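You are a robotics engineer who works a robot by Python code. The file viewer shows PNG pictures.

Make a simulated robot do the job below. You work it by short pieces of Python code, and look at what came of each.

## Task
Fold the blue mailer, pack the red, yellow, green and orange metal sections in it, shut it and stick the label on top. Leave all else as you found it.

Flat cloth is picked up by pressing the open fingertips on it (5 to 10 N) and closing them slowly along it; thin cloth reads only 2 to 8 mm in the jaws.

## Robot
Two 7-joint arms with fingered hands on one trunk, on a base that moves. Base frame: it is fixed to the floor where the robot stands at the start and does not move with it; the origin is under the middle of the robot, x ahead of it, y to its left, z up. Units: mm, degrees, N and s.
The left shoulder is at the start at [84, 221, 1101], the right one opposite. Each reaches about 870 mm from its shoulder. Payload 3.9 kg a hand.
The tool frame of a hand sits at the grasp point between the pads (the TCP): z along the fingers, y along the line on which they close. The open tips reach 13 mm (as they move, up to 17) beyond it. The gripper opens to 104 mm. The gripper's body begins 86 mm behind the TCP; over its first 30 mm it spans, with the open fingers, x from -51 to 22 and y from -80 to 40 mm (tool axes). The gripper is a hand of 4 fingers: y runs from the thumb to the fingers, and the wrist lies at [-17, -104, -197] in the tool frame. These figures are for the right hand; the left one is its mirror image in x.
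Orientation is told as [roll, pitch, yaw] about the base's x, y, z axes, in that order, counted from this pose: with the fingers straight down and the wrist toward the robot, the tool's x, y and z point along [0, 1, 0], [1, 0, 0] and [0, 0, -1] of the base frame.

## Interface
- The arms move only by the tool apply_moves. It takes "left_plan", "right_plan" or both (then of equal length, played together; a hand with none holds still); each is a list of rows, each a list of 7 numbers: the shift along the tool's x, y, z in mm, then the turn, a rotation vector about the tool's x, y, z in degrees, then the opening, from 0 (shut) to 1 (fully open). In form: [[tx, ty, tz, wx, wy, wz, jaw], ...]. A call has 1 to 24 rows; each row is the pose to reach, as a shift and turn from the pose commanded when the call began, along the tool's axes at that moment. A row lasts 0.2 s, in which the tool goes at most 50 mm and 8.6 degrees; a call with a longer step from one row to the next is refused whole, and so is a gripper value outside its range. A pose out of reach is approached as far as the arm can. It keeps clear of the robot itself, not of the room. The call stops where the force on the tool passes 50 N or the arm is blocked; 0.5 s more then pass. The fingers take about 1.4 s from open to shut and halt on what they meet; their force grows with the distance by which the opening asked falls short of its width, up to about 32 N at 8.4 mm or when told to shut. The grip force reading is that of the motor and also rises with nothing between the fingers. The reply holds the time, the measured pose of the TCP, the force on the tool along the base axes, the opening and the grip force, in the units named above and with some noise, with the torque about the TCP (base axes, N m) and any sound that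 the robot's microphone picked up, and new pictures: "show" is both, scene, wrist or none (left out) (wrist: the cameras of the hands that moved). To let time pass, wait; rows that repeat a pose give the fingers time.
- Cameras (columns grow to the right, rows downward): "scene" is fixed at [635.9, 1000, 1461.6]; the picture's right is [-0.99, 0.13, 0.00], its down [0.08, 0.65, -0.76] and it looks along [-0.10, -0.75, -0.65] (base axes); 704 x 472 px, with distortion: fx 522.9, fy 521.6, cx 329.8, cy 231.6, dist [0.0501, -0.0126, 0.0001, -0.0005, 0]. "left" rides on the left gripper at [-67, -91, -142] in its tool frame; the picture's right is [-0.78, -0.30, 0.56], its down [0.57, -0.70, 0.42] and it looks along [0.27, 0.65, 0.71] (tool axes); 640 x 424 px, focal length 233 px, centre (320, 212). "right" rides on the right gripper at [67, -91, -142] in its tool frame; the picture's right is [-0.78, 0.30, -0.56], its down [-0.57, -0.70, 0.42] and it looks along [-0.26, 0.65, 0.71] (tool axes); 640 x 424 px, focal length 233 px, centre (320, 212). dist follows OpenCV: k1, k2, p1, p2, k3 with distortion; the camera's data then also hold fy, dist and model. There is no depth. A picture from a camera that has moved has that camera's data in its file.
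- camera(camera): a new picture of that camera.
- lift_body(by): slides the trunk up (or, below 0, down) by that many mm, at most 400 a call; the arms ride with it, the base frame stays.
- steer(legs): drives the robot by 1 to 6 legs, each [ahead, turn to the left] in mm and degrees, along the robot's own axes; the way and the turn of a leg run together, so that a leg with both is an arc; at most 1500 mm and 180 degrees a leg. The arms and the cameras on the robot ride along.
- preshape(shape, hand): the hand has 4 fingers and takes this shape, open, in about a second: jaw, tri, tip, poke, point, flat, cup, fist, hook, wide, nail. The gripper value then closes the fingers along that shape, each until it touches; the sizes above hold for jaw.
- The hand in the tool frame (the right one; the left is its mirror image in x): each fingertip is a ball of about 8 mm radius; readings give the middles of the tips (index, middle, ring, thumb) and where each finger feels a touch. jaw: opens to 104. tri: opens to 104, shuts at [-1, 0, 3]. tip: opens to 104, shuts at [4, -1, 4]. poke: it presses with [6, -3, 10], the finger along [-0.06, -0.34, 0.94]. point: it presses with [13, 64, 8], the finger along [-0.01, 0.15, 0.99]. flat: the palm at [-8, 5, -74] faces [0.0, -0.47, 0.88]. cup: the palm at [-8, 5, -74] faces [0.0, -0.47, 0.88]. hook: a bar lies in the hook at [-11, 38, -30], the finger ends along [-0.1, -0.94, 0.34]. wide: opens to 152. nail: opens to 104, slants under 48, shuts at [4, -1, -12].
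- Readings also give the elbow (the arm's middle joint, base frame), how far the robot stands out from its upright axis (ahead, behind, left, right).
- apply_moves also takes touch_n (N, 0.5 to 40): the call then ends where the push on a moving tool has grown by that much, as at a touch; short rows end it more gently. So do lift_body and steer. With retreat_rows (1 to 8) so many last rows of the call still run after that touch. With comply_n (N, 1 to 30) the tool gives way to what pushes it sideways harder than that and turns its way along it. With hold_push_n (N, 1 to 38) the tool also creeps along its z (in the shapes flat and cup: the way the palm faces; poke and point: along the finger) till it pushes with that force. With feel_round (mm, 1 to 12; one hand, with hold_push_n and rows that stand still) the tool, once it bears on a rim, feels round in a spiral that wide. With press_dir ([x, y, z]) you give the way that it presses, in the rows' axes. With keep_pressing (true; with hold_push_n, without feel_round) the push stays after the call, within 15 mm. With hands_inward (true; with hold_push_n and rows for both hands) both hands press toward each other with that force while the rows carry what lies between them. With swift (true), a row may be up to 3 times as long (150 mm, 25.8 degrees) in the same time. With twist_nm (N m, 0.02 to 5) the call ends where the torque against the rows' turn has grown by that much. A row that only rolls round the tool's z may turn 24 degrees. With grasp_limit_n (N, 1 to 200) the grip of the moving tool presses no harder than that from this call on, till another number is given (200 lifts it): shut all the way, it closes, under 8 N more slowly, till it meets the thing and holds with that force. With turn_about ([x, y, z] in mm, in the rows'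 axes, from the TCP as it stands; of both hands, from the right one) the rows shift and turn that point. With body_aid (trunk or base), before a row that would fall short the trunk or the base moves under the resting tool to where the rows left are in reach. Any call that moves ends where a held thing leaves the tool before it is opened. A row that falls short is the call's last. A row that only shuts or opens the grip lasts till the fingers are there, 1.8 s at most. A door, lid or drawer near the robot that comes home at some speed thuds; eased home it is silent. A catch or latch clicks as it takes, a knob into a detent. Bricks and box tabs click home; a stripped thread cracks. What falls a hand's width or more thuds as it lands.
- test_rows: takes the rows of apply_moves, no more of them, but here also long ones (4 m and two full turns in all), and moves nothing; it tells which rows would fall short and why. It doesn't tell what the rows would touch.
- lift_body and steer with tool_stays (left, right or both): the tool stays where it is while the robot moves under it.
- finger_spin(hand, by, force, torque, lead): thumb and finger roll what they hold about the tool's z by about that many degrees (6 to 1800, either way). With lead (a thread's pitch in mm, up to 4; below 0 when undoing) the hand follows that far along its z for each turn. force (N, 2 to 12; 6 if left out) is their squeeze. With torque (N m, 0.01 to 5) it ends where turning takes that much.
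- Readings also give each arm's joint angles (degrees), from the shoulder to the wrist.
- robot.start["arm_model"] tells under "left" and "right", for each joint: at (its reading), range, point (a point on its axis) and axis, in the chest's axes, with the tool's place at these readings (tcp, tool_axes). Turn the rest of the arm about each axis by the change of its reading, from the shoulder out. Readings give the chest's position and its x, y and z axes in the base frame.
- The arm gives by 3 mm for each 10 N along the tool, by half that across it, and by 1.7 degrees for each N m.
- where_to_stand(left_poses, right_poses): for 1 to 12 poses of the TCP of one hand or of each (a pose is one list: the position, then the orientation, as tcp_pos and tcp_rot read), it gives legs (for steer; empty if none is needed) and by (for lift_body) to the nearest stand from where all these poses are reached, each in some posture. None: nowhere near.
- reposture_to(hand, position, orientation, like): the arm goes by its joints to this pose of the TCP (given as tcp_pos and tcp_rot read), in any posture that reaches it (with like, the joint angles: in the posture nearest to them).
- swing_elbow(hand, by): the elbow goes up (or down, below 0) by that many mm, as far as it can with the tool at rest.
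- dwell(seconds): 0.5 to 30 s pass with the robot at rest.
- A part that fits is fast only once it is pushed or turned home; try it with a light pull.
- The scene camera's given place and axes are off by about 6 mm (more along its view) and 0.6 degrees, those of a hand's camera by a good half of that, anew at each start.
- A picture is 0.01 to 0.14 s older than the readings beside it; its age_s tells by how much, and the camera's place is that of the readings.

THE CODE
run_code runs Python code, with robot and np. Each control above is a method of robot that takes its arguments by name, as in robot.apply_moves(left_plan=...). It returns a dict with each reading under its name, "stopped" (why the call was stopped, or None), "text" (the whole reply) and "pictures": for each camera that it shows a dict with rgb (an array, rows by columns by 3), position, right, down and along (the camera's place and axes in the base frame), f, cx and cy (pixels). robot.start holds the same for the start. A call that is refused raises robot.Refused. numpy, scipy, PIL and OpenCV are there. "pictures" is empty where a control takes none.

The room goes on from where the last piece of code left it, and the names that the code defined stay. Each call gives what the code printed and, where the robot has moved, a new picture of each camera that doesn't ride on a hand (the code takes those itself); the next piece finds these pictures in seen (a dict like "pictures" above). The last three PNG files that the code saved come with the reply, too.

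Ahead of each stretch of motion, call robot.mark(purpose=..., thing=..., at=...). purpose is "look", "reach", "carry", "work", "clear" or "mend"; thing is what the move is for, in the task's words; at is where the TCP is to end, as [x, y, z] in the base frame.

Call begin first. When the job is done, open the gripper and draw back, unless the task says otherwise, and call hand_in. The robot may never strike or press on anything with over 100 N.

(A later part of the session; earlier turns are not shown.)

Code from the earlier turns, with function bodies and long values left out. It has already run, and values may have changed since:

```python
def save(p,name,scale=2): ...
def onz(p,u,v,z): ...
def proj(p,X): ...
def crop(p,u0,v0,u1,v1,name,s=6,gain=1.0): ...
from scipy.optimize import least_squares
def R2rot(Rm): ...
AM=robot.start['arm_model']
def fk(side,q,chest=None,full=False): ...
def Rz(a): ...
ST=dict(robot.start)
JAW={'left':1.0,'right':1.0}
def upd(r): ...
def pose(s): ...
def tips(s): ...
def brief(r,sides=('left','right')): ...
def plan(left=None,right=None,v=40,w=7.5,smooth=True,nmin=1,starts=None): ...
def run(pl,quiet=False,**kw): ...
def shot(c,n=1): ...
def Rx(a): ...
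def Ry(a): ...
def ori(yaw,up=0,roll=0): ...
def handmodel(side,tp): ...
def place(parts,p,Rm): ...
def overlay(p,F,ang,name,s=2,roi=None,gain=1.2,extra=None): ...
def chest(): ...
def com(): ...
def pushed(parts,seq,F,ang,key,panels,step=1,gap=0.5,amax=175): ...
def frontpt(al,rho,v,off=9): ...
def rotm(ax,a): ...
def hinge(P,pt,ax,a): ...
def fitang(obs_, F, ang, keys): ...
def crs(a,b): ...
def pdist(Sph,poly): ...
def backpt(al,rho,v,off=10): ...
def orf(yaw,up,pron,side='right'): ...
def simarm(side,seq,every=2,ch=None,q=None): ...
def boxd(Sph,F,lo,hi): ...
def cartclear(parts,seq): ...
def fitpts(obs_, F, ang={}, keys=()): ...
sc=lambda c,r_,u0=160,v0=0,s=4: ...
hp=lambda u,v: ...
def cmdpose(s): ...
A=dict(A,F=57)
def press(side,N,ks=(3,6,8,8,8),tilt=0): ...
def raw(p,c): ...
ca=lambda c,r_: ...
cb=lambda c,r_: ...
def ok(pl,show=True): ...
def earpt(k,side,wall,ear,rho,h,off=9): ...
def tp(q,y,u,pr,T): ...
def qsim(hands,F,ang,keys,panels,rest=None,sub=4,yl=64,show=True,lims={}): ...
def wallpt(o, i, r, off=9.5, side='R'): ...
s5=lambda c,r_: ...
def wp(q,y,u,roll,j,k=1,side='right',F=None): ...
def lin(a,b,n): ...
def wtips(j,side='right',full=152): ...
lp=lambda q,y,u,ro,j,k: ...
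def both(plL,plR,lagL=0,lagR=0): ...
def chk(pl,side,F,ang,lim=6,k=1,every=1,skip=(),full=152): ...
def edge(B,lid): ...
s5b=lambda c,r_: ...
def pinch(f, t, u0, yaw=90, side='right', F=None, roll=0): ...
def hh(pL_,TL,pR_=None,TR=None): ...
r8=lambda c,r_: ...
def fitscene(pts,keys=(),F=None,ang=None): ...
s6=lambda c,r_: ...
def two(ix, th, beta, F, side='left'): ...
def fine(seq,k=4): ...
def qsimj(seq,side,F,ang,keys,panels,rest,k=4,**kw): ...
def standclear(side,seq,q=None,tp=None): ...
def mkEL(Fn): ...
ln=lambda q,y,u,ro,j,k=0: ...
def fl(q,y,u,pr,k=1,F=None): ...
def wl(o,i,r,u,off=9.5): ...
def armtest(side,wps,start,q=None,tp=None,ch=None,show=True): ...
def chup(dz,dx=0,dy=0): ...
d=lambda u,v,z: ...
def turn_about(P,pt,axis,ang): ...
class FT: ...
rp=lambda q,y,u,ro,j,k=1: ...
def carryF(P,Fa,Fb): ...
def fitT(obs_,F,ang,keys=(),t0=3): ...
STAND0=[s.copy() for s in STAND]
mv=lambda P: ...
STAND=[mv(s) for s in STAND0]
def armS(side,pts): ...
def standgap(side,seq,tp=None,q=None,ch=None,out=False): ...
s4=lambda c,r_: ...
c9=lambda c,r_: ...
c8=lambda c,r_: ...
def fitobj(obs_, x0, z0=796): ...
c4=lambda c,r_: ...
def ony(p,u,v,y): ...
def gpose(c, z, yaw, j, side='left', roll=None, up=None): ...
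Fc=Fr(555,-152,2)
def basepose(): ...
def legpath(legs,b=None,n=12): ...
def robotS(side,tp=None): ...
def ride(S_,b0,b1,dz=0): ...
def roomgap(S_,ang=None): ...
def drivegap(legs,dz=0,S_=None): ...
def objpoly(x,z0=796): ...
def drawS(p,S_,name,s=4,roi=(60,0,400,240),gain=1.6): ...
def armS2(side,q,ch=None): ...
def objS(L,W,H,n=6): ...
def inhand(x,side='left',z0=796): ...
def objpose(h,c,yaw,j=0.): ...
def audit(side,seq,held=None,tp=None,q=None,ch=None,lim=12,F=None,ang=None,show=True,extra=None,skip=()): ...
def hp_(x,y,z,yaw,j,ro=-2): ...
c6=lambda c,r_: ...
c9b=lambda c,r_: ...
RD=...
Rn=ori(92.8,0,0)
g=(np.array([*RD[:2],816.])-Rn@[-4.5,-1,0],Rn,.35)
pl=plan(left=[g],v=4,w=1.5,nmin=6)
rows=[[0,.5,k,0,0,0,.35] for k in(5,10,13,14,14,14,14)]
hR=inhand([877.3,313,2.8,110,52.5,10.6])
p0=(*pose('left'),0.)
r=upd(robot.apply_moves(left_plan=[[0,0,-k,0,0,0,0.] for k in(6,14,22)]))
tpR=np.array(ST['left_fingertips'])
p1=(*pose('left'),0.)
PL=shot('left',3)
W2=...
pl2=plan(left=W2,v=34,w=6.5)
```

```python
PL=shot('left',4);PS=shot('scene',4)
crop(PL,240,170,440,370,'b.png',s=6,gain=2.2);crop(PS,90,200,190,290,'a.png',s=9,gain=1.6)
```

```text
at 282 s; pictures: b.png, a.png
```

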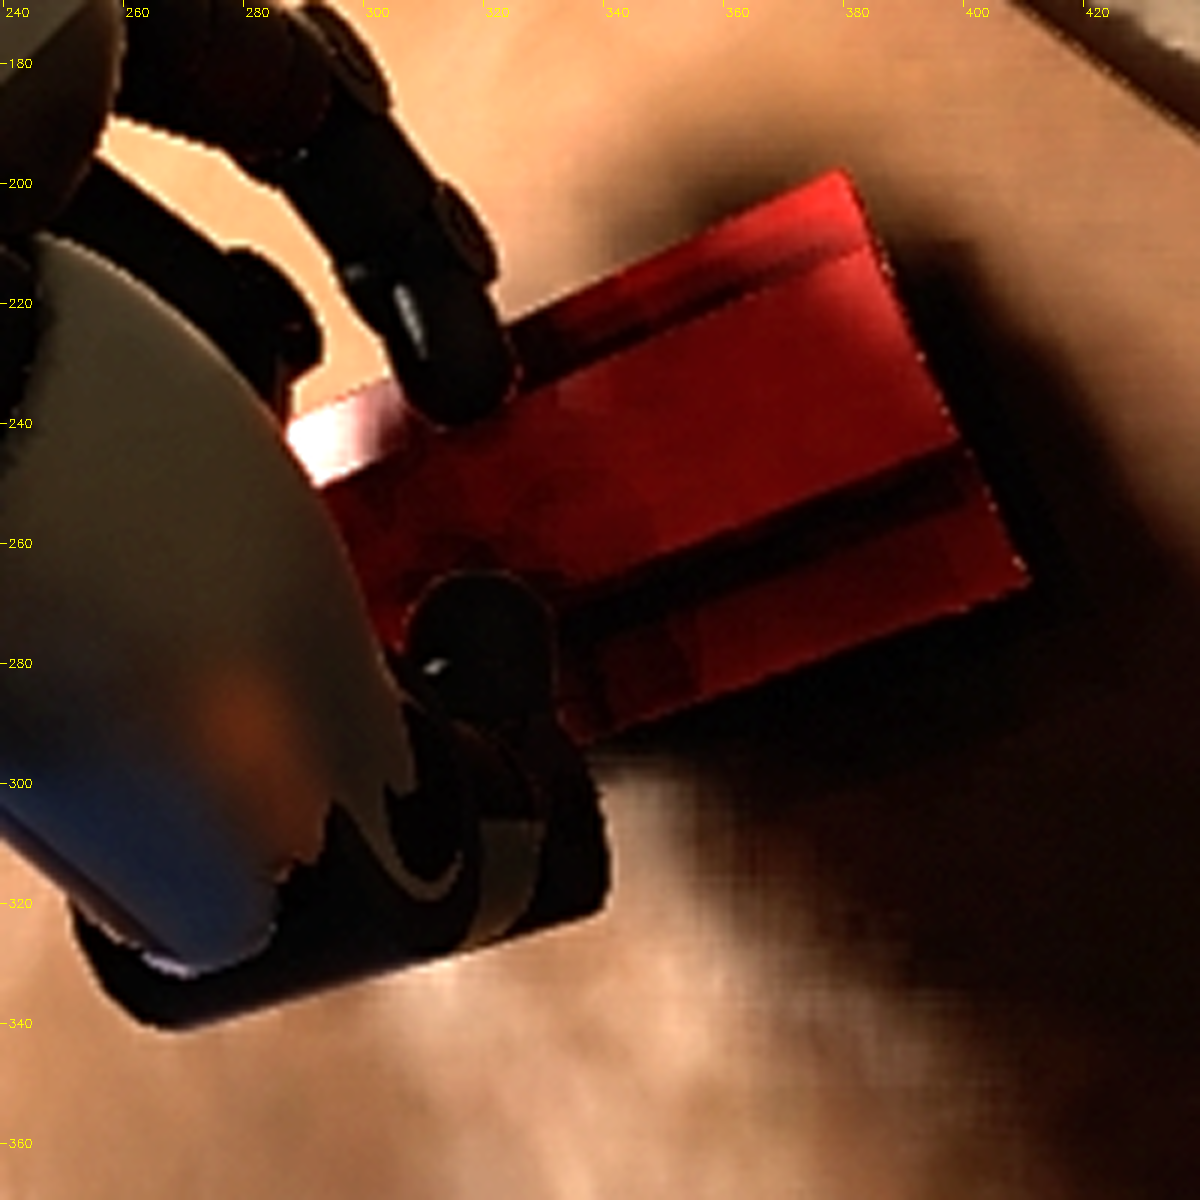

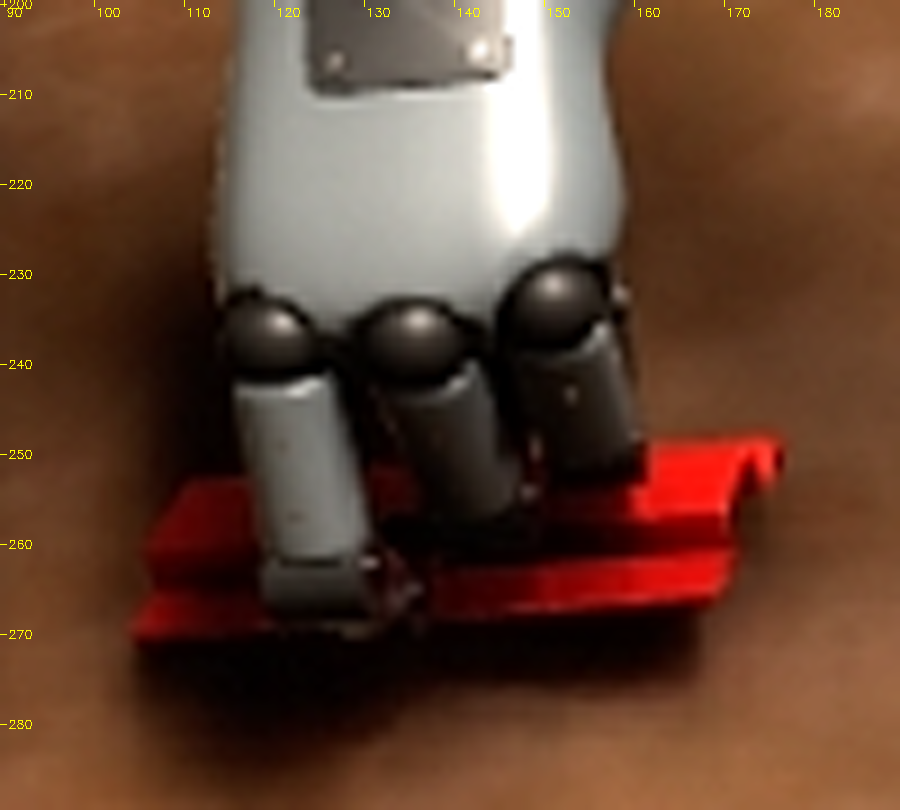

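```python
def fit6(obs_,c0_,yaw0):
    def PR_(x): return np.array(x[:3]),Rz(x[3])@Ry(x[4])@Rx(x[5])
    s=least_squares(lambda x:np.concatenate([proj(p,PR_(x)[0]+PR_(x)[1]@np.array(m,float))[0]-[u,v] for p,m,u,v in obs_]),[*c0_,yaw0,0,0],loss='soft_l1');print(s.x.round(1),s.fun.round(1));return PR_(s.x)
cR,RR=fit6([(PL,(55,26.2,1.3),*c6(845,167)),(PL,(55,12.3,10.6),*c6(876,238)),(PL,(55,-12.3,10.6),*c6(962,435)),(PL,(55,-26.2,1.3),*c6(1031,581)),
 (PS,(55,26.2,1.3),*c9b(130,640)),(PS,(-55,26.2,1.3),*c9b(717,598)),(PS,(55,12.3,10.6),*c9b(146,550)),(PS,(-55,12.3,10.6),*c9b(728,512)),(PS,(-55,-26.2,1.3),*c9b(785,440))],[877,313,812],-8)
p,Rm=pose('left');S_=objS(110,52.5,10.6)
hR=dict(S=np.c_[(S_[:,:3]@RR.T+cR-p)@Rm,S_[:,3]],c=Rm.T@(cR-p),R=Rm.T@RR);print(hR['c'].round(1),R2rot(objpose(hR,[0,0,0],-88)[1]))
```

```text
[876.5 314.8 810.8  -6.    4.1   8.6] [-0.3  0.2 -1.2 -0.1 -0.1  0.5  0.6 -0.  -0.  -0.1 -0.3  0.1 -0.6  0.6 -0.9  0.4 -0.5 -0.1]
[-2.5  0.5  0.8] [-3.4  9.  10.6]
at 282 s; pictures: none, as the robot has not moved
```

```python
hRf=dict(hR);hRf['R']=Rm.T@Rz(-6)
W2=[(p+[-22,-18,24],Rm,0.),objpose(hRf,[790,225,858],-42),objpose(hRf,[665,158,880],-82),objpose(hRf,[572,100,897],-94),objpose(hRf,Fc.w([12,135,106]),-92),objpose(hRf,Fc.w([15,50,96]),-89),objpose(hRf,Fc.w([17,42,52]),-88),objpose(hRf,Fc.w([17,42,12]),-88)]
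pl2=plan(left=W2,v=32,w=6);best,q=audit('left',pl2['left'],hR,tpR,lim=25)
assert best['stand'][0]>35 and min(best[k][0] for k in('lid','T','dL','F','B','oL','iL'))>5 and ok(pl2)
r=run(pl2);print(Fc.l(tips('left')).round(1))
PL=shot('left',2);overlay(PL,Fc,A,'b.png',s=2,gain=1.8)
```

```text
{'base': (5, 'obj', 29), 'B': (10, 'index', 29), 'lid': (12, 'index', 27), 'dL': (19, 'index', 21), 'oL': (21, 'obj', 21), 'iL': (18, 'obj', 26), 'stand': (51, 'fore', 16), 'table': (7, 'obj', 29)} e 24 q [  75.    5. -113.  107.   33.  -90.  142.] elb [ 574.  190. 1155.]
t 287.9 stopped: stopped in row 6 (left hand): the arm was blocked (forearm on something outside); the commanded pose is now the measured one
  left [572.2, 97.0, 904.1] [-0.4, 0.3, 5.3] F [0.9, 0.2, 0.0] M [-0.05, 0.02, 0.01] w 18.5 gf 7.9 elb [417.4, 443.9, 1086.8] q [31.5, 52.2, -85.0, 143.5, -2.7, -95.2, 96.6]
  * left_touch : [[-4.4, 10.5, -6.2], None, None, [2.8, -12.9, -4.9]]
  * left joints allow a turn about the tool's z of : [20.0, -20.0]
  * the left forearm leant on something, up to 54 N : 
  * hardest press of base, trunk or arm so far : 53 N
  * stops so far : 1
  * stopped in row 6 (left hand) : the arm was blocked (forearm on something outside); the commanded pose is now the measured one
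[[ 42.1 240.5 119.2]
 [ 23.3 259.9 164.8]
 [ 20.7 278.4 170.5]
 [  6.8 246.3 119.8]]
at 288 s; hardest press of base, trunk or arm so far: 53 N; pictures: scene, b.png
```

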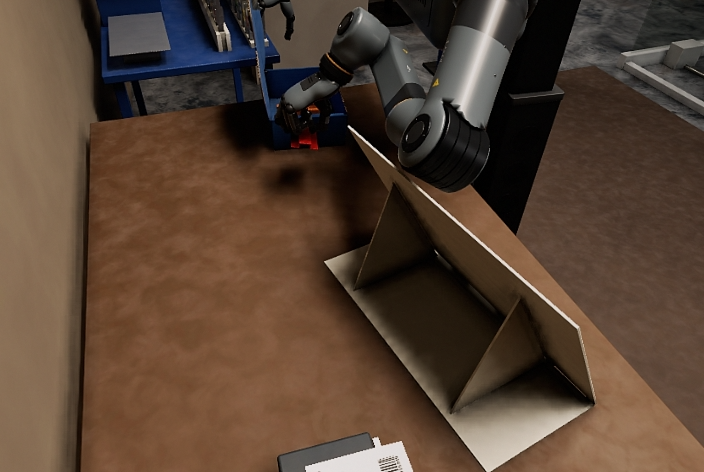

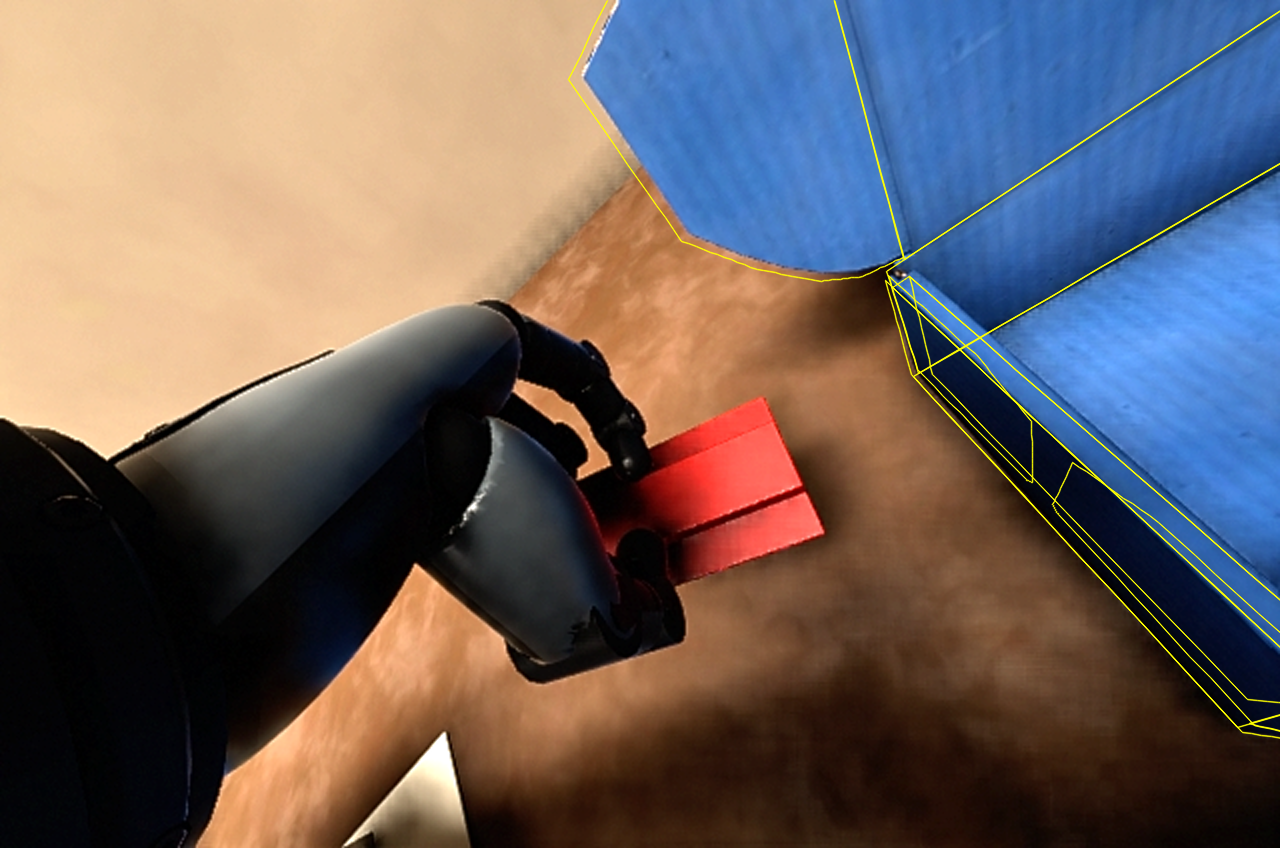

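```python
PS=shot('scene',4)
overlay(PS,Fc,None,'a.png',s=3,roi=(300,60,660,472),gain=1.4,extra=list(STAND0))
c1=onz(PS,323.5,261,798);c2=onz(PS,594.5,403.5,798);t1=onz(PS,348.5,126,1060);t2=onz(PS,579,327,1050);print(c1.round(),c2.round(),t1.round(),t2.round())
print(ST['chest position'],ST['left_joint angles'],r['text'][-900:])
```

```text
[562. 346. 798.] [227. 664. 798.] [ 521.  333. 1060.] [ 356.  715. 1050.]
[234.6, 14.8, 1248.1] [31.5, 52.2, -85.0, 143.5, -2.7, -95.2, 96.6] .7, -1.4]
right_ft_force: [0.9, 0.3, 0.4]
right_moment: [-0.04, 0.04, -0.01]
right_grip_width: 63.6
right_finger_force: 0.1
right_shape: wide
right_fingertips: [[10.1, 39.2, 4.1], [-11.3, 39.5, 4.1], [-32.8, 40.3, -0.5], [0.2, -40.3, 2.2]]
right_joint angles: [78.4, 130.6, -133.9, 117.5, -84.0, -4.7, 172.4]
right_elbow: [256.4, -466.8, 1339.2]
left joints allow a turn about the tool's z of: [20.0, -20.0]
the left forearm leant on something, up to 54 N
trunk travel left (down, up): [-698.0, 242.0]
robot x, y, heading: [233.6, 9.6, 3.8]
stands out: [413.0, 235.0, 494.0, 569.0]
chest position: [234.6, 14.8, 1248.1]
chest axes: [[0.9976, 0.0695, -0.0033], [-0.0695, 0.9976, -0.0057], [0.0029, 0.0059, 1.0]]
hardest press of base, trunk or arm so far: 53 N
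stops so far: 1
stopped in row 6 (left hand): the arm was blocked (forearm on something outside); the commanded pose is now the measured one
at 288 s; hardest press of base, trunk or arm so far: 53 N; pictures: a.png
```

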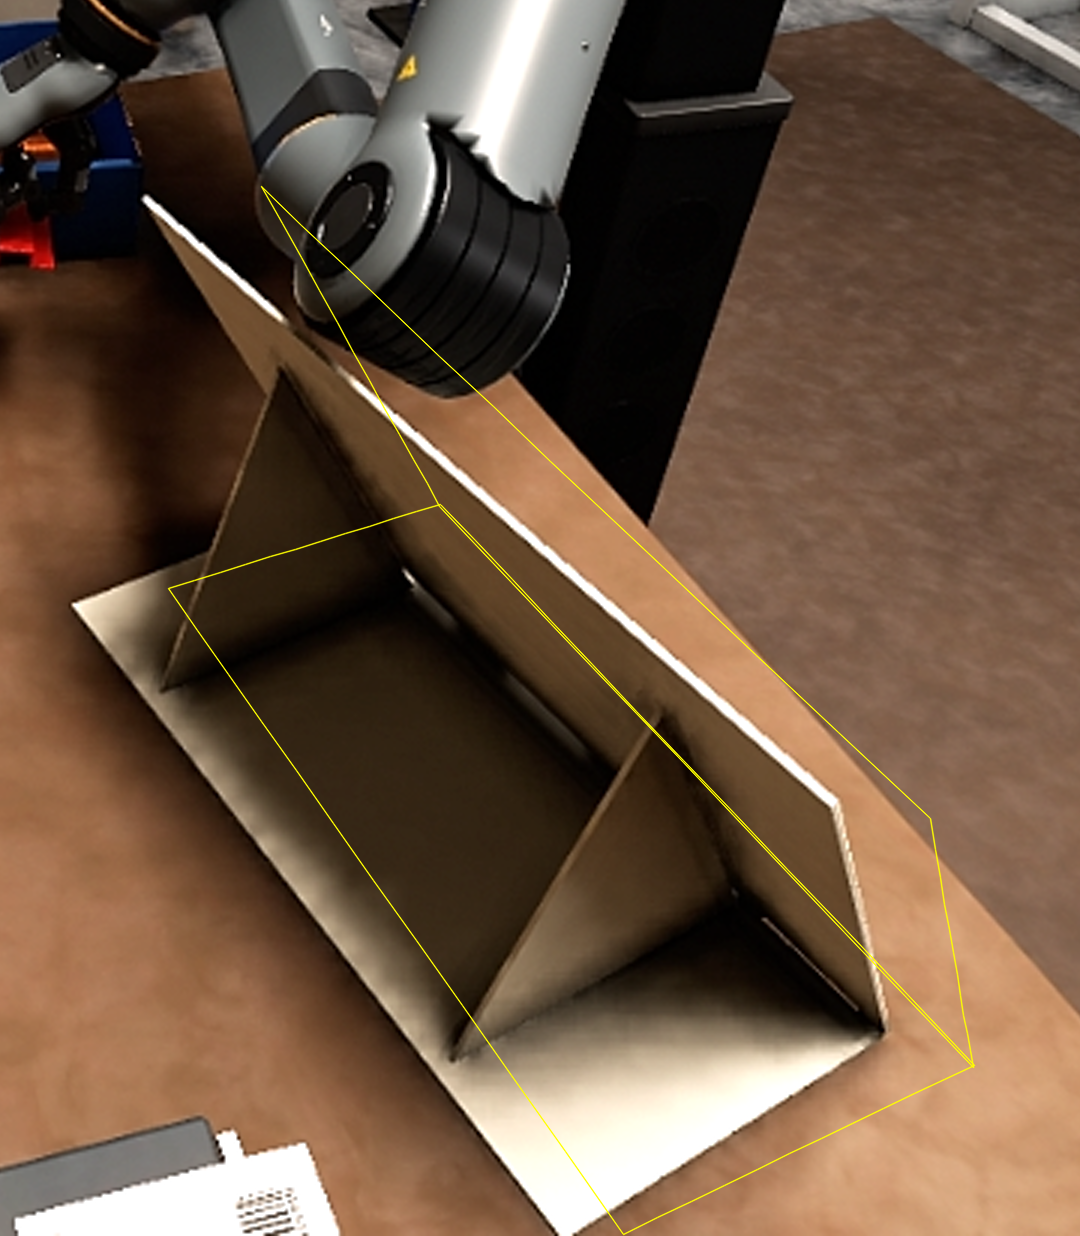

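```python
def setstand(c1,c2):
    global STAND
    a0=np.arctan2(*(STAND0[1][0]-STAND0[1][2])[[1,0]]);a1=np.arctan2(*(c1-c2)[[1,0]]);da=np.degrees(a1-a0)
    m0=(STAND0[1][0]+STAND0[1][2])/2;m1=(c1+c2)/2
    STAND=[(s-m0)@Rz(da).T+m1 for s in STAND0];print('turn',round(da,1),'centre shift',(m1-m0).round(1),'corners',(STAND[1]-STAND0[1]).round()[:,:2].tolist())
setstand(c1,c2)
def robotS(side,tp=None): return np.concatenate(list(place(handmodel(side,ST[side+'_fingertips'] if tp is None else tp),*pose(side)).values())+list(armS2(side,ST[side+'_joint angles']).values()))
S_=np.r_[robotS('left'),robotS('right')];P_=legpath([[-150,0]]);print([int(roomgap(ride(S_,P_[0],b))['stand']) for b in P_],drivegap([[-150,0]]))
robot.mark(purpose='mend',thing='red metal section',at=(pose('left')[0]+[-150,-10,0]).round().tolist())
r=upd(robot.steer(legs=[[-150,0]]));brief(r);print(r['robot x, y, heading'],r['chest position'])
PS=shot('scene',3);overlay(PS,Fc,A,'a.png',s=3,roi=(230,0,660,472),gain=1.4,extra=list(STAND))
```

```text
turn 4.7 centre shift [44.9 -7.   0. ] corners [[58.0, 6.0], [26.0, -5.0], [31.0, -20.0], [63.0, -9.0]]
[-11, -1, 9, 19, 29, 40, 50, 60, 71, 81, 92, 102, 112] ({'stand': -11, 'box': 51, 'cart': 102, 'table': 112, 'wall': 385}, array([83.9, -0.3,  3.8]))
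t 289.8 stopped: None
  left [418.2, 82.6, 904.3] [-0.2, -0.2, 5.6] F [0.0, 0.2, 0.1] M [0.0, 0.0, 0.02] w 18.5 gf 6.9 elb [261.0, 433.3, 1084.9] q [31.4, 52.4, -85.2, 143.5, -3.2, -94.9, 96.8]
  right [456.3, -445.0, 900.8] [-0.9, -6.9, -1.2] F [0.0, -0.8, 0.6] M [0.0, 0.01, 0.02] w 63.6 gf 0.1 elb [106.5, -482.0, 1339.9] q [78.3, 130.6, -134.0, 117.5, -84.0, -4.8, 172.4]
  * left_touch : [[-3.7, 9.8, -6.6], None, None, [2.9, -12.7, -5.5]]
  * hardest press of base, trunk or arm so far : 53 N
  * stops so far : 1
[76.7, -2.2, 4.0] [80.2, -3.6, 1248.9]
at 290 s; hardest press of base, trunk or arm so far: 53 N; pictures: scene, a.png
```

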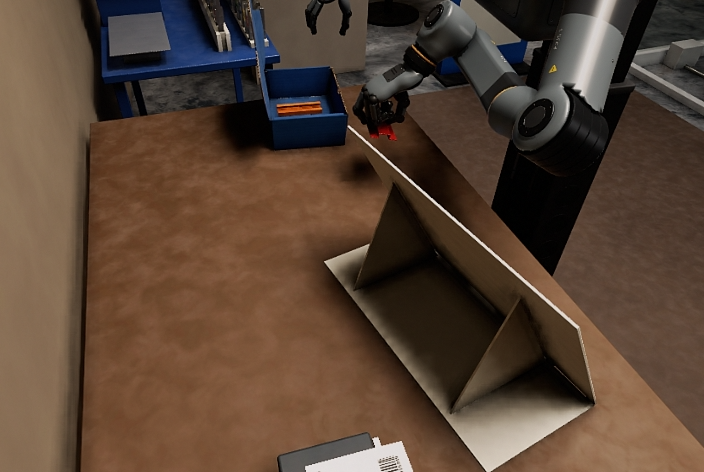

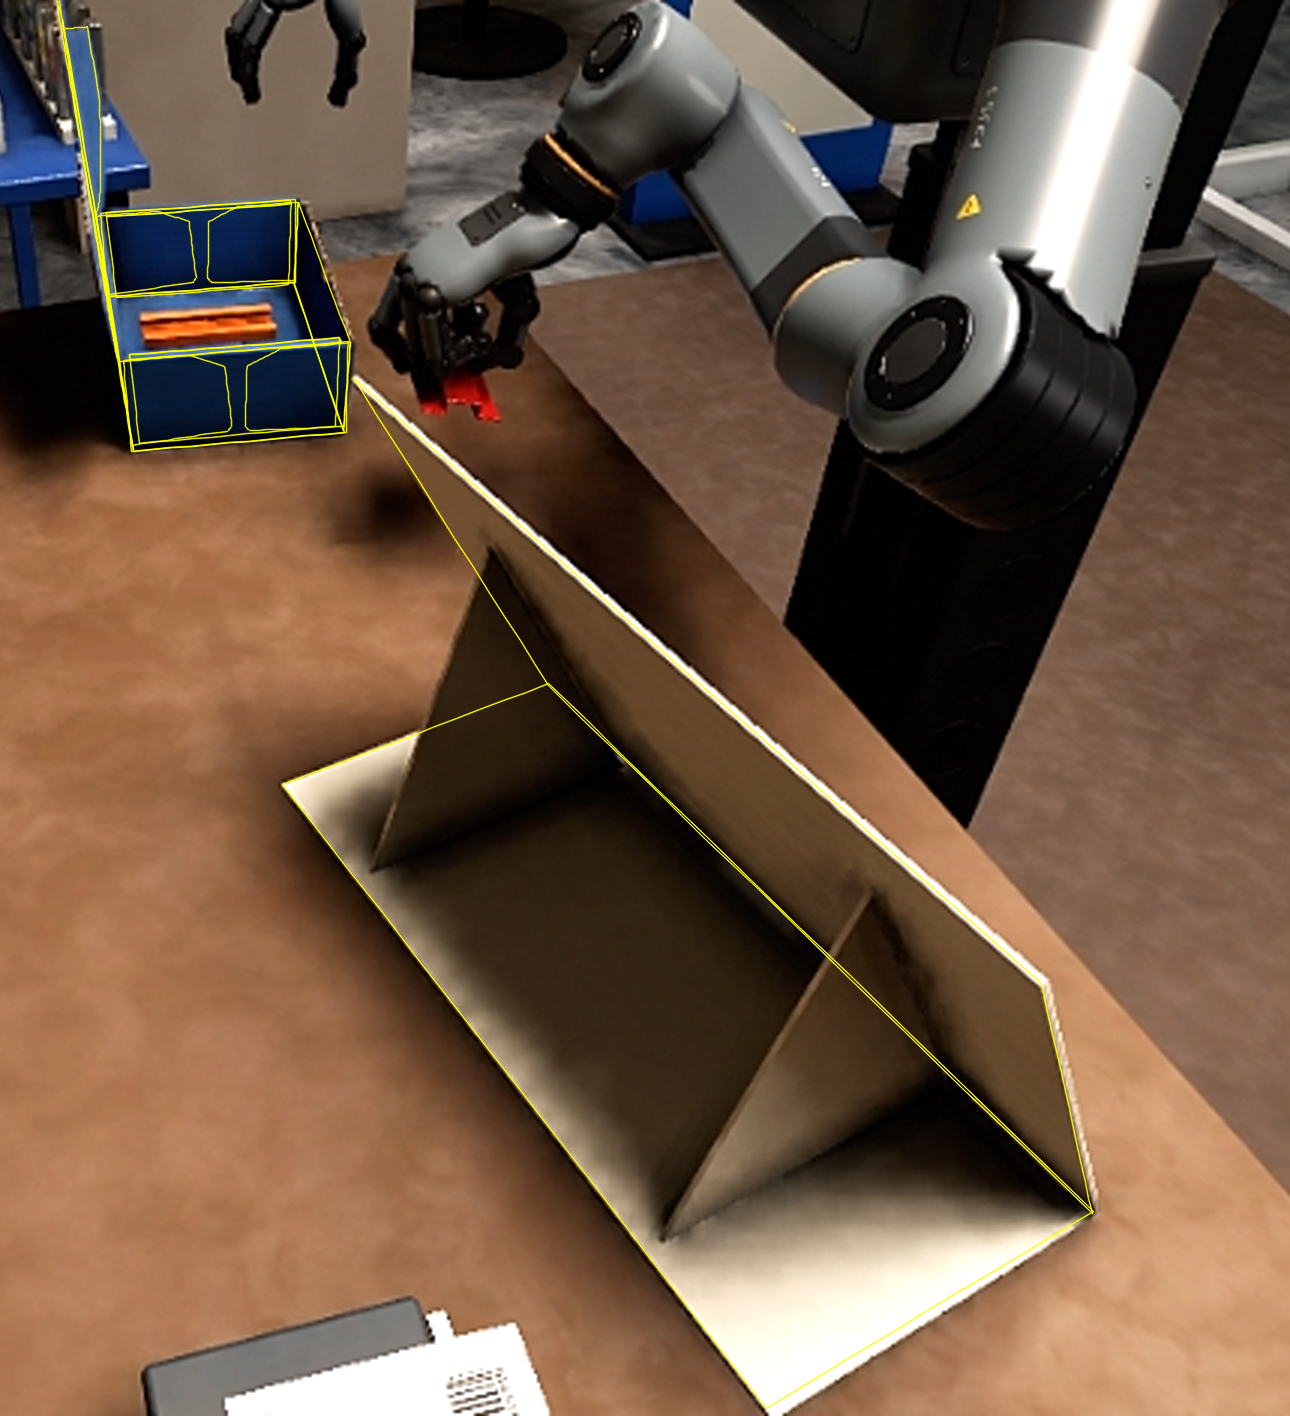

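```python
p,Rm=pose('left')
W2=[objpose(hRf,Fc.w([-70,135,110]),-91),objpose(hRf,Fc.w([2,58,102]),-89),objpose(hRf,Fc.w([17,42,55]),-88),objpose(hRf,Fc.w([17,42,14]),-88)]
pl2=plan(left=W2,v=26,w=5);best,q=audit('left',pl2['left'],hR,tpR,lim=25)
assert best['stand'][0]>70 and min(best[k][0] for k in('lid','T','dL','F','B','oL','iL'))>5 and ok(pl2)
robot.mark(purpose='carry',thing='red metal section',at=W2[-1][0].round().tolist())
r=run(pl2);print(Fc.l(tips('left')).round(1))
PL=shot('left',2);overlay(PL,Fc,A,'b.png',s=2,gain=1.8)
```

```text
{'base': (7, 'obj', 15), 'B': (10, 'index', 15), 'lid': (12, 'index', 13), 'oL': (24, 'obj', 11), 'iL': (18, 'obj', 11), 'stand': (73, 'elbow', 8), 'table': (9, 'obj', 15)} e 0 q [ 47.   8. -83.  85.  10. -85. 100.] elb [ 357.  222. 1049.]
t 293.4 stopped: None
  left [570.0, -106.7, 816.3] [-0.8, -0.3, 10.3] F [0.3, 0.2, 0.2] M [0.01, -0.03, 0.02] w 18.5 gf 6.7 elb [355.4, 223.1, 1048.6] q [47.1, 7.8, -83.2, 84.2, 9.3, -84.0, 99.6]
  * left_touch : [[-4.0, 9.7, -5.5], None, None, [1.7, -13.2, -4.6]]
  * left joints allow a turn about the tool's z of : [80.0, -40.0]
  * hardest press of base, trunk or arm so far : 53 N
  * stops so far : 1
[[33.3 38.5 31.6]
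 [12.3 56.5 76.9]
 [ 8.  74.7 82.5]
 [-2.4 41.3 31.8]]
at 293 s; hardest press of base, trunk or arm so far: 53 N; pictures: scene, b.png
```

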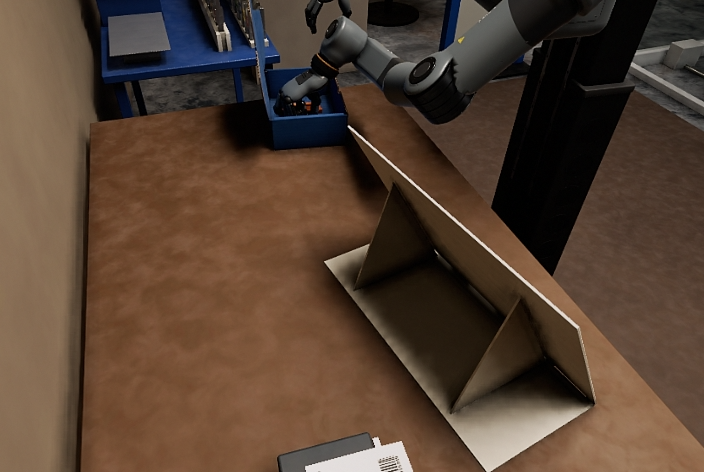

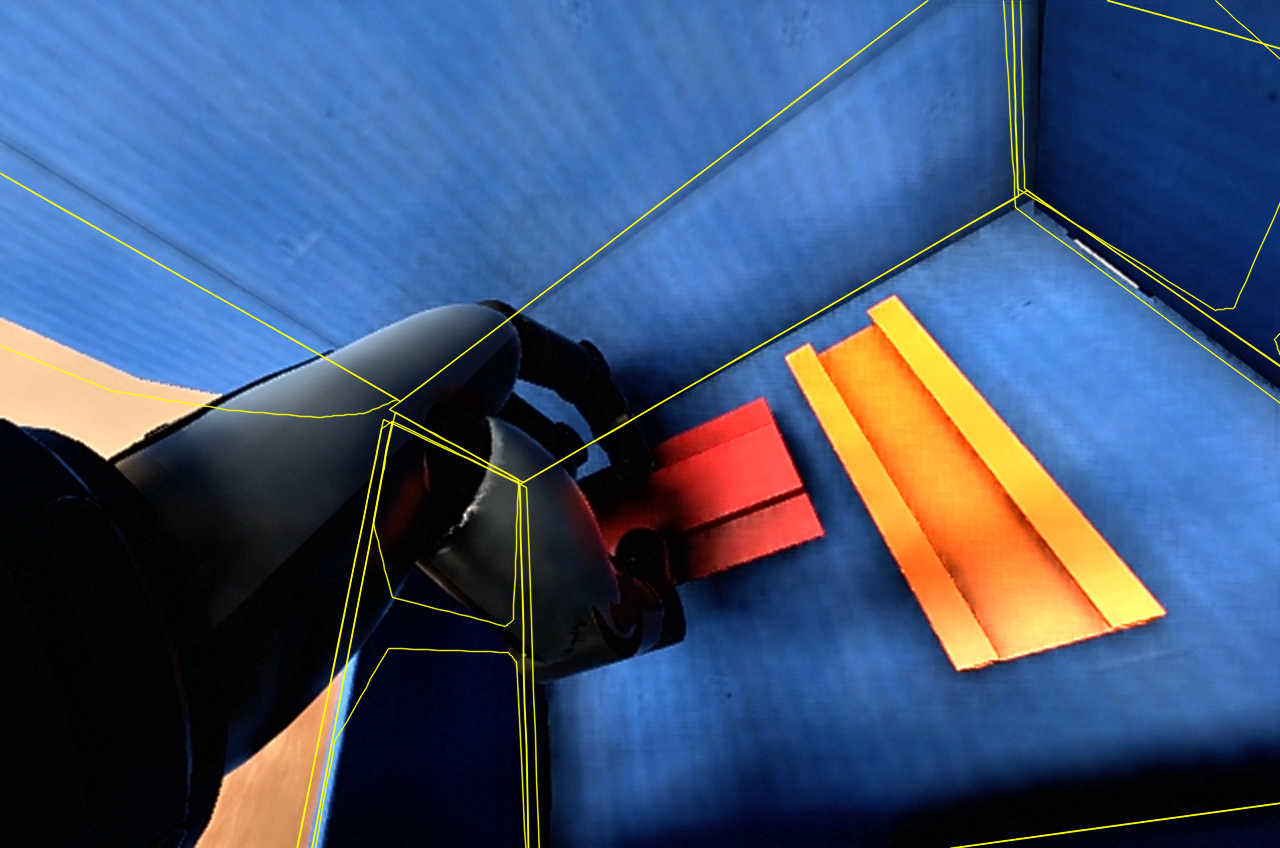

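```python
p,Rm=pose('left');g=(p+d(4,1,-18),Rm,0.)
r=run(plan(left=[g],v=6,nmin=4));print(Fc.l(tips('left')).round(1))
robot.mark(purpose='clear',thing='red metal section',at=(pose('left')[0]+[-40,0,110]).round().tolist())
r=upd(robot.apply_moves(left_plan=[[0,0,0,0,0,0,.36]]));JAW['left']=.36;brief(r,['left'])
PL=shot('left',2);overlay(PL,Fc,A,'b.png',s=2,gain=1.8)
print(ST['right_joint angles'],pose('right')[0])
PS=shot('scene',2);t,Rt,pts,axs=fk('right',ST['right_joint angles'],chest(),True)
PR=shot('right',2);save(PR,'c.png',2)
print(AM['left']['axis'] if 'axis' in AM['left'] else AM['left'].keys());print(AM['right']['axis'] if 'axis' in AM['right'] else '');print(AM['left']['at'],AM['right']['at'])
```

```text
t 294.7 stopped: None
  left [572.9, -108.7, 800.8] [-0.8, -0.3, 10.3] F [-0.3, -1.1, 1.5] M [0.0, 0.0, 0.01] w 18.5 gf 7.3 elb [349.5, 217.1, 1043.8] q [46.5, 6.9, -84.0, 81.1, 8.7, -81.6, 100.0]
  * left_touch : [[-4.3, 11.0, -5.9], None, None, [-0.7, -12.5, -6.0]]
  * left joints allow a turn about the tool's z of : [80.0, -40.0]
  * hardest press of base, trunk or arm so far : 53 N
  * stops so far : 1
[[35.2 36.9 15. ]
 [15.2 54.4 61.4]
 [10.8 72.6 67. ]
 [ 0.5 39.6 16.3]]
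t 296.2 stopped: None
  left [572.7, -107.8, 800.0] [-0.8, -0.3, 10.3] F [-1.4, 0.7, -0.3] M [0.04, 0.0, -0.01] w 36.8 gf 0.0 elb [349.5, 217.1, 1043.8] q [46.4, 6.9, -84.1, 81.1, 8.6, -81.5, 100.1]
  * left_mean force : [0.02, -0.11, 0.82]
  * left_touch : [[-14.9, 60.3, -39.2], None, None, None]
  * right_mean force : [0.18, -0.06, -0.04]
  * left joints allow a turn about the tool's z of : [80.0, -40.0]
  * hardest press of base, trunk or arm so far : 53 N
  * stops so far : 1
[78.8, 131.2, -133.8, 117.7, -85.1, -4.1, 173.3] [ 456.7 -445.9  903.8]
[[0.0001, -0.9553, -0.2955], [0.7333, -0.2009, 0.6495], [-0.6654, -0.4085, 0.6248], [0.0106, -0.8421, -0.5393], [-0.4033, 0.4899, -0.7729], [-0.4219, -0.849, -0.318], [-0.6016, -0.0002, 0.7988]]
[[-0.0001, -0.9553, 0.2955], [-0.9367, -0.1035, -0.3346], [0.3347, -0.5456, -0.7683], [-0.1385, -0.835, 0.5326], [0.5055, 0.4029, 0.763], [0.3379, -0.9061, 0.2546], [0.6019, 0.0001, -0.7986]]
[42.83, 29.05, -9.98, 114.5, 28.12, -112.01, 31.9] [20.49, 34.29, 2.17, 129.56, 32.29, -107.76, 24.99]
at 296 s; hardest press of base, trunk or arm so far: 53 N; pictures: scene, b.png, c.png
```

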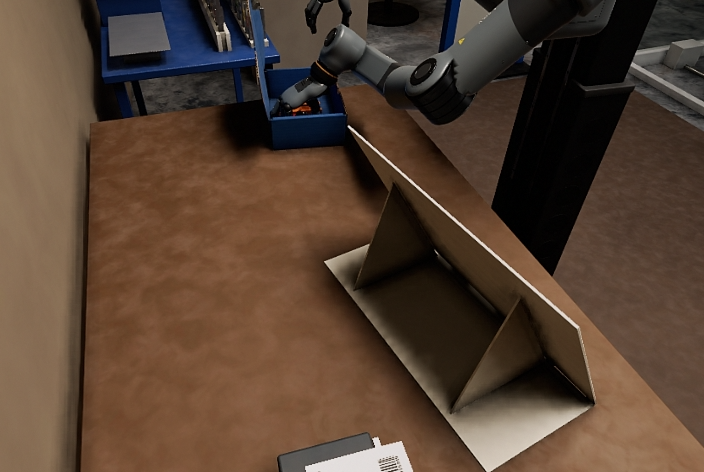

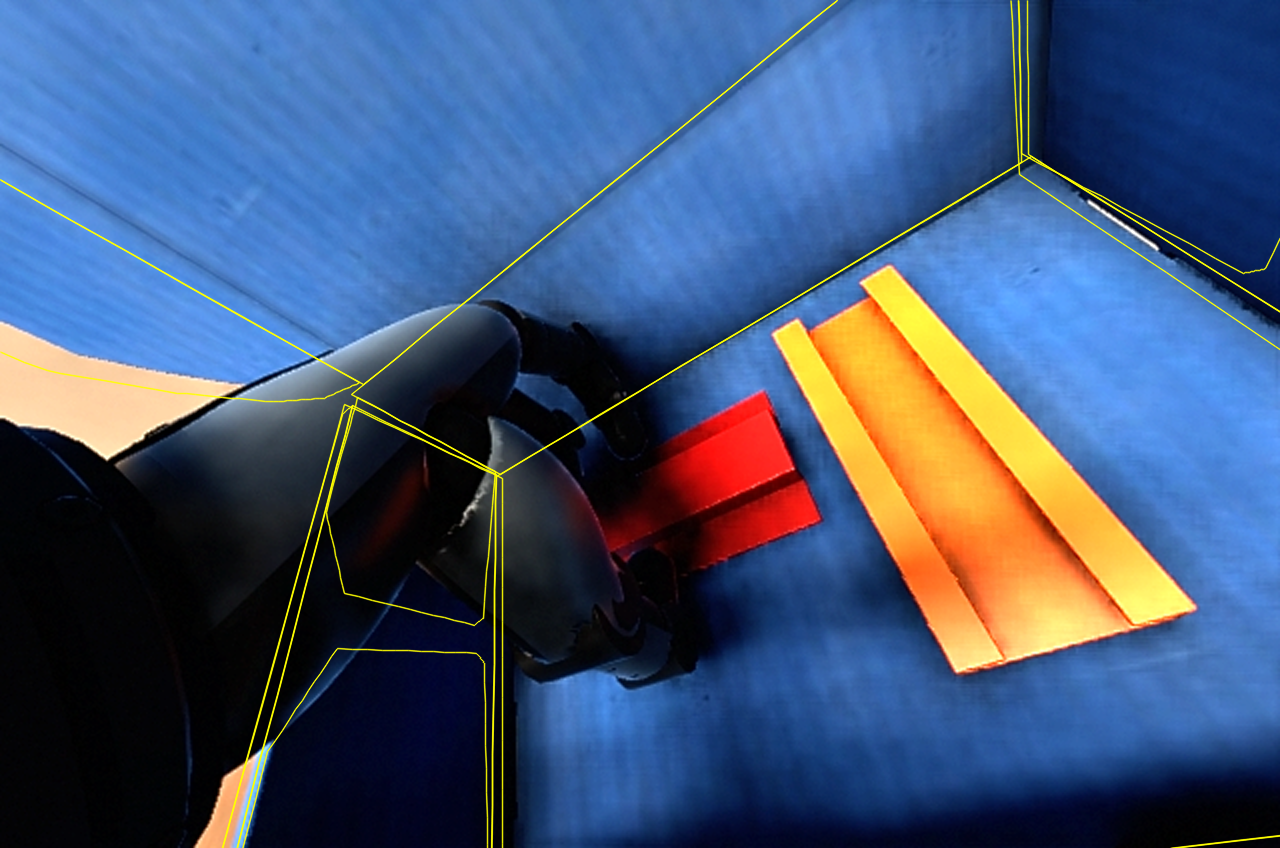

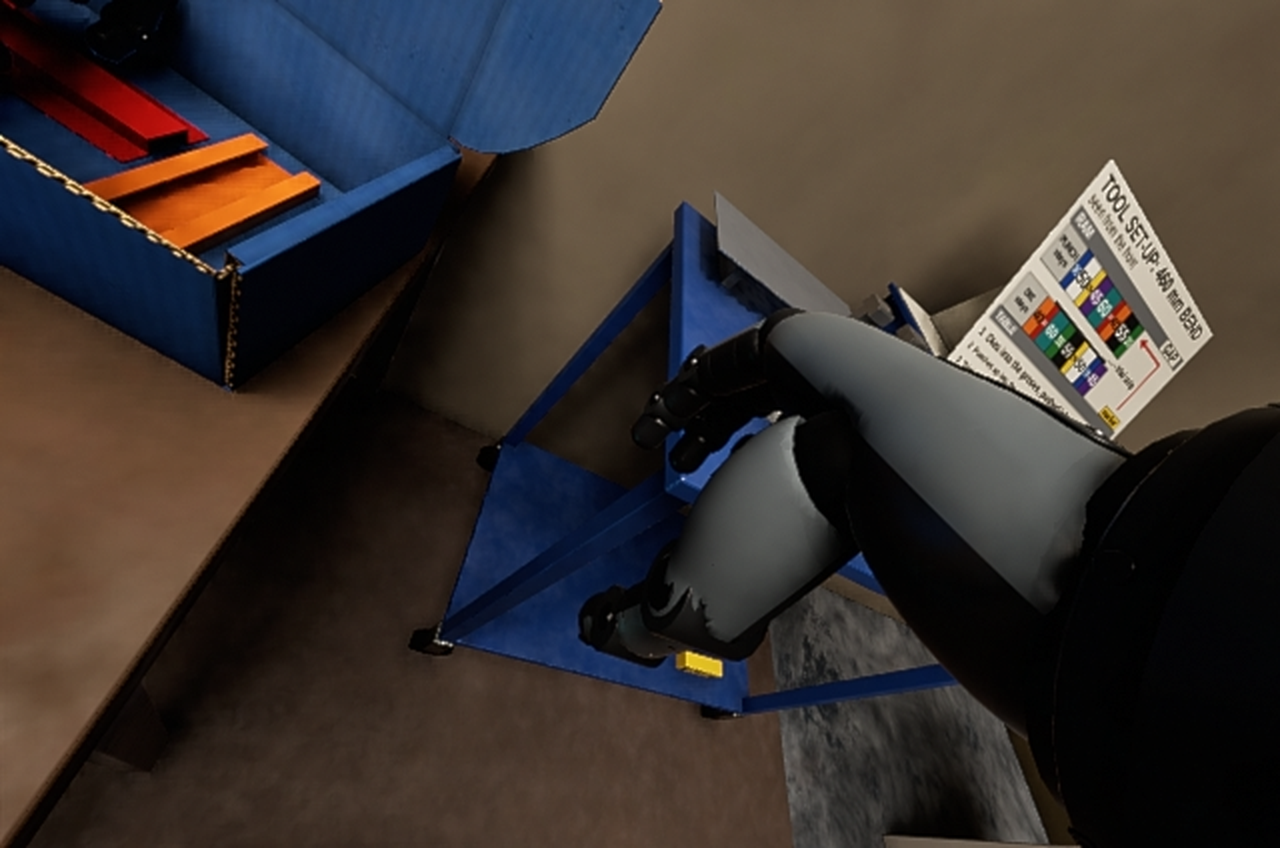

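```python
p,Rm=pose('left')
r=run(plan(left=[(p+d(-5,0,14),Rm,.36),(p+d(-20,0,32),Rm,.36)],v=16));assert not r['stopped']
r=upd(robot.lift_body(by=130,tool_stays='right'));brief(r);print(r['chest position'])
def standframe():
    b0,b1=STAND[0][0],STAND[0][3];s=(b1-b0)/np.linalg.norm(b1-b0);l=STAND[0][1]-b0;l/=np.linalg.norm(l);s=s-l*(s@l);s/=np.linalg.norm(s);return b0,s,l,np.cross(l,s)
b0,s_,l_,n_=standframe();print(b0.round(),s_.round(2),l_.round(2),n_.round(2))
Rg=np.c_[s_,n_,l_];print(np.linalg.det(Rg),R2rot(Rg))
PS=shot('scene',3);overlay(PS,Fc,A,'a.png',s=3,roi=(230,0,660,472),gain=1.4,extra=list(STAND))
PL=shot('left',2);overlay(PL,Fc,A,'b.png',s=2,gain=1.3)
```

```text
t 297.3 stopped: None
  left [555.2, -108.3, 832.8] [-0.8, -0.4, 10.4] F [0.4, -0.2, 0.1] M [0.0, -0.01, -0.01] w 36.8 gf 0.0 elb [355.0, 225.9, 1048.3] q [46.7, 8.9, -82.8, 89.2, 8.9, -87.9, 99.9]
  * left joints allow a turn about the tool's z of : [90.0, -40.0]
  * hardest press of base, trunk or arm so far : 53 N
  * stops so far : 1
t 302.8 stopped: None
  left [555.2, -108.3, 962.8] [-0.8, -0.3, 10.3] F [-0.3, 0.6, -0.6] M [0.0, 0.0, 0.01] w 36.8 gf 0.2 elb [356.3, 224.3, 1178.4] q [46.8, 8.8, -82.9, 89.1, 9.1, -87.9, 99.9]
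  right [457.1, -445.8, 903.5] [-0.8, -6.9, -1.2] F [0.4, 0.7, 0.4] M [0.0, -0.01, 0.0] w 63.6 gf 0.1 elb [228.2, -502.1, 1406.6] q [36.6, 99.9, -110.2, 101.1, -71.1, -29.4, 172.6]
  * hardest press of base, trunk or arm so far : 53 N
  * stops so far : 1
[78.8, -3.7, 1378.5]
[383. 277. 796.] [0.5 0.2 0.9] [-0.4  0.9  0. ] [ 0.8  0.3 -0.5]
1.0 [90.  29.4 22. ]
at 303 s; hardest press of base, trunk or arm so far: 53 N; pictures: scene, a.png, b.png
```

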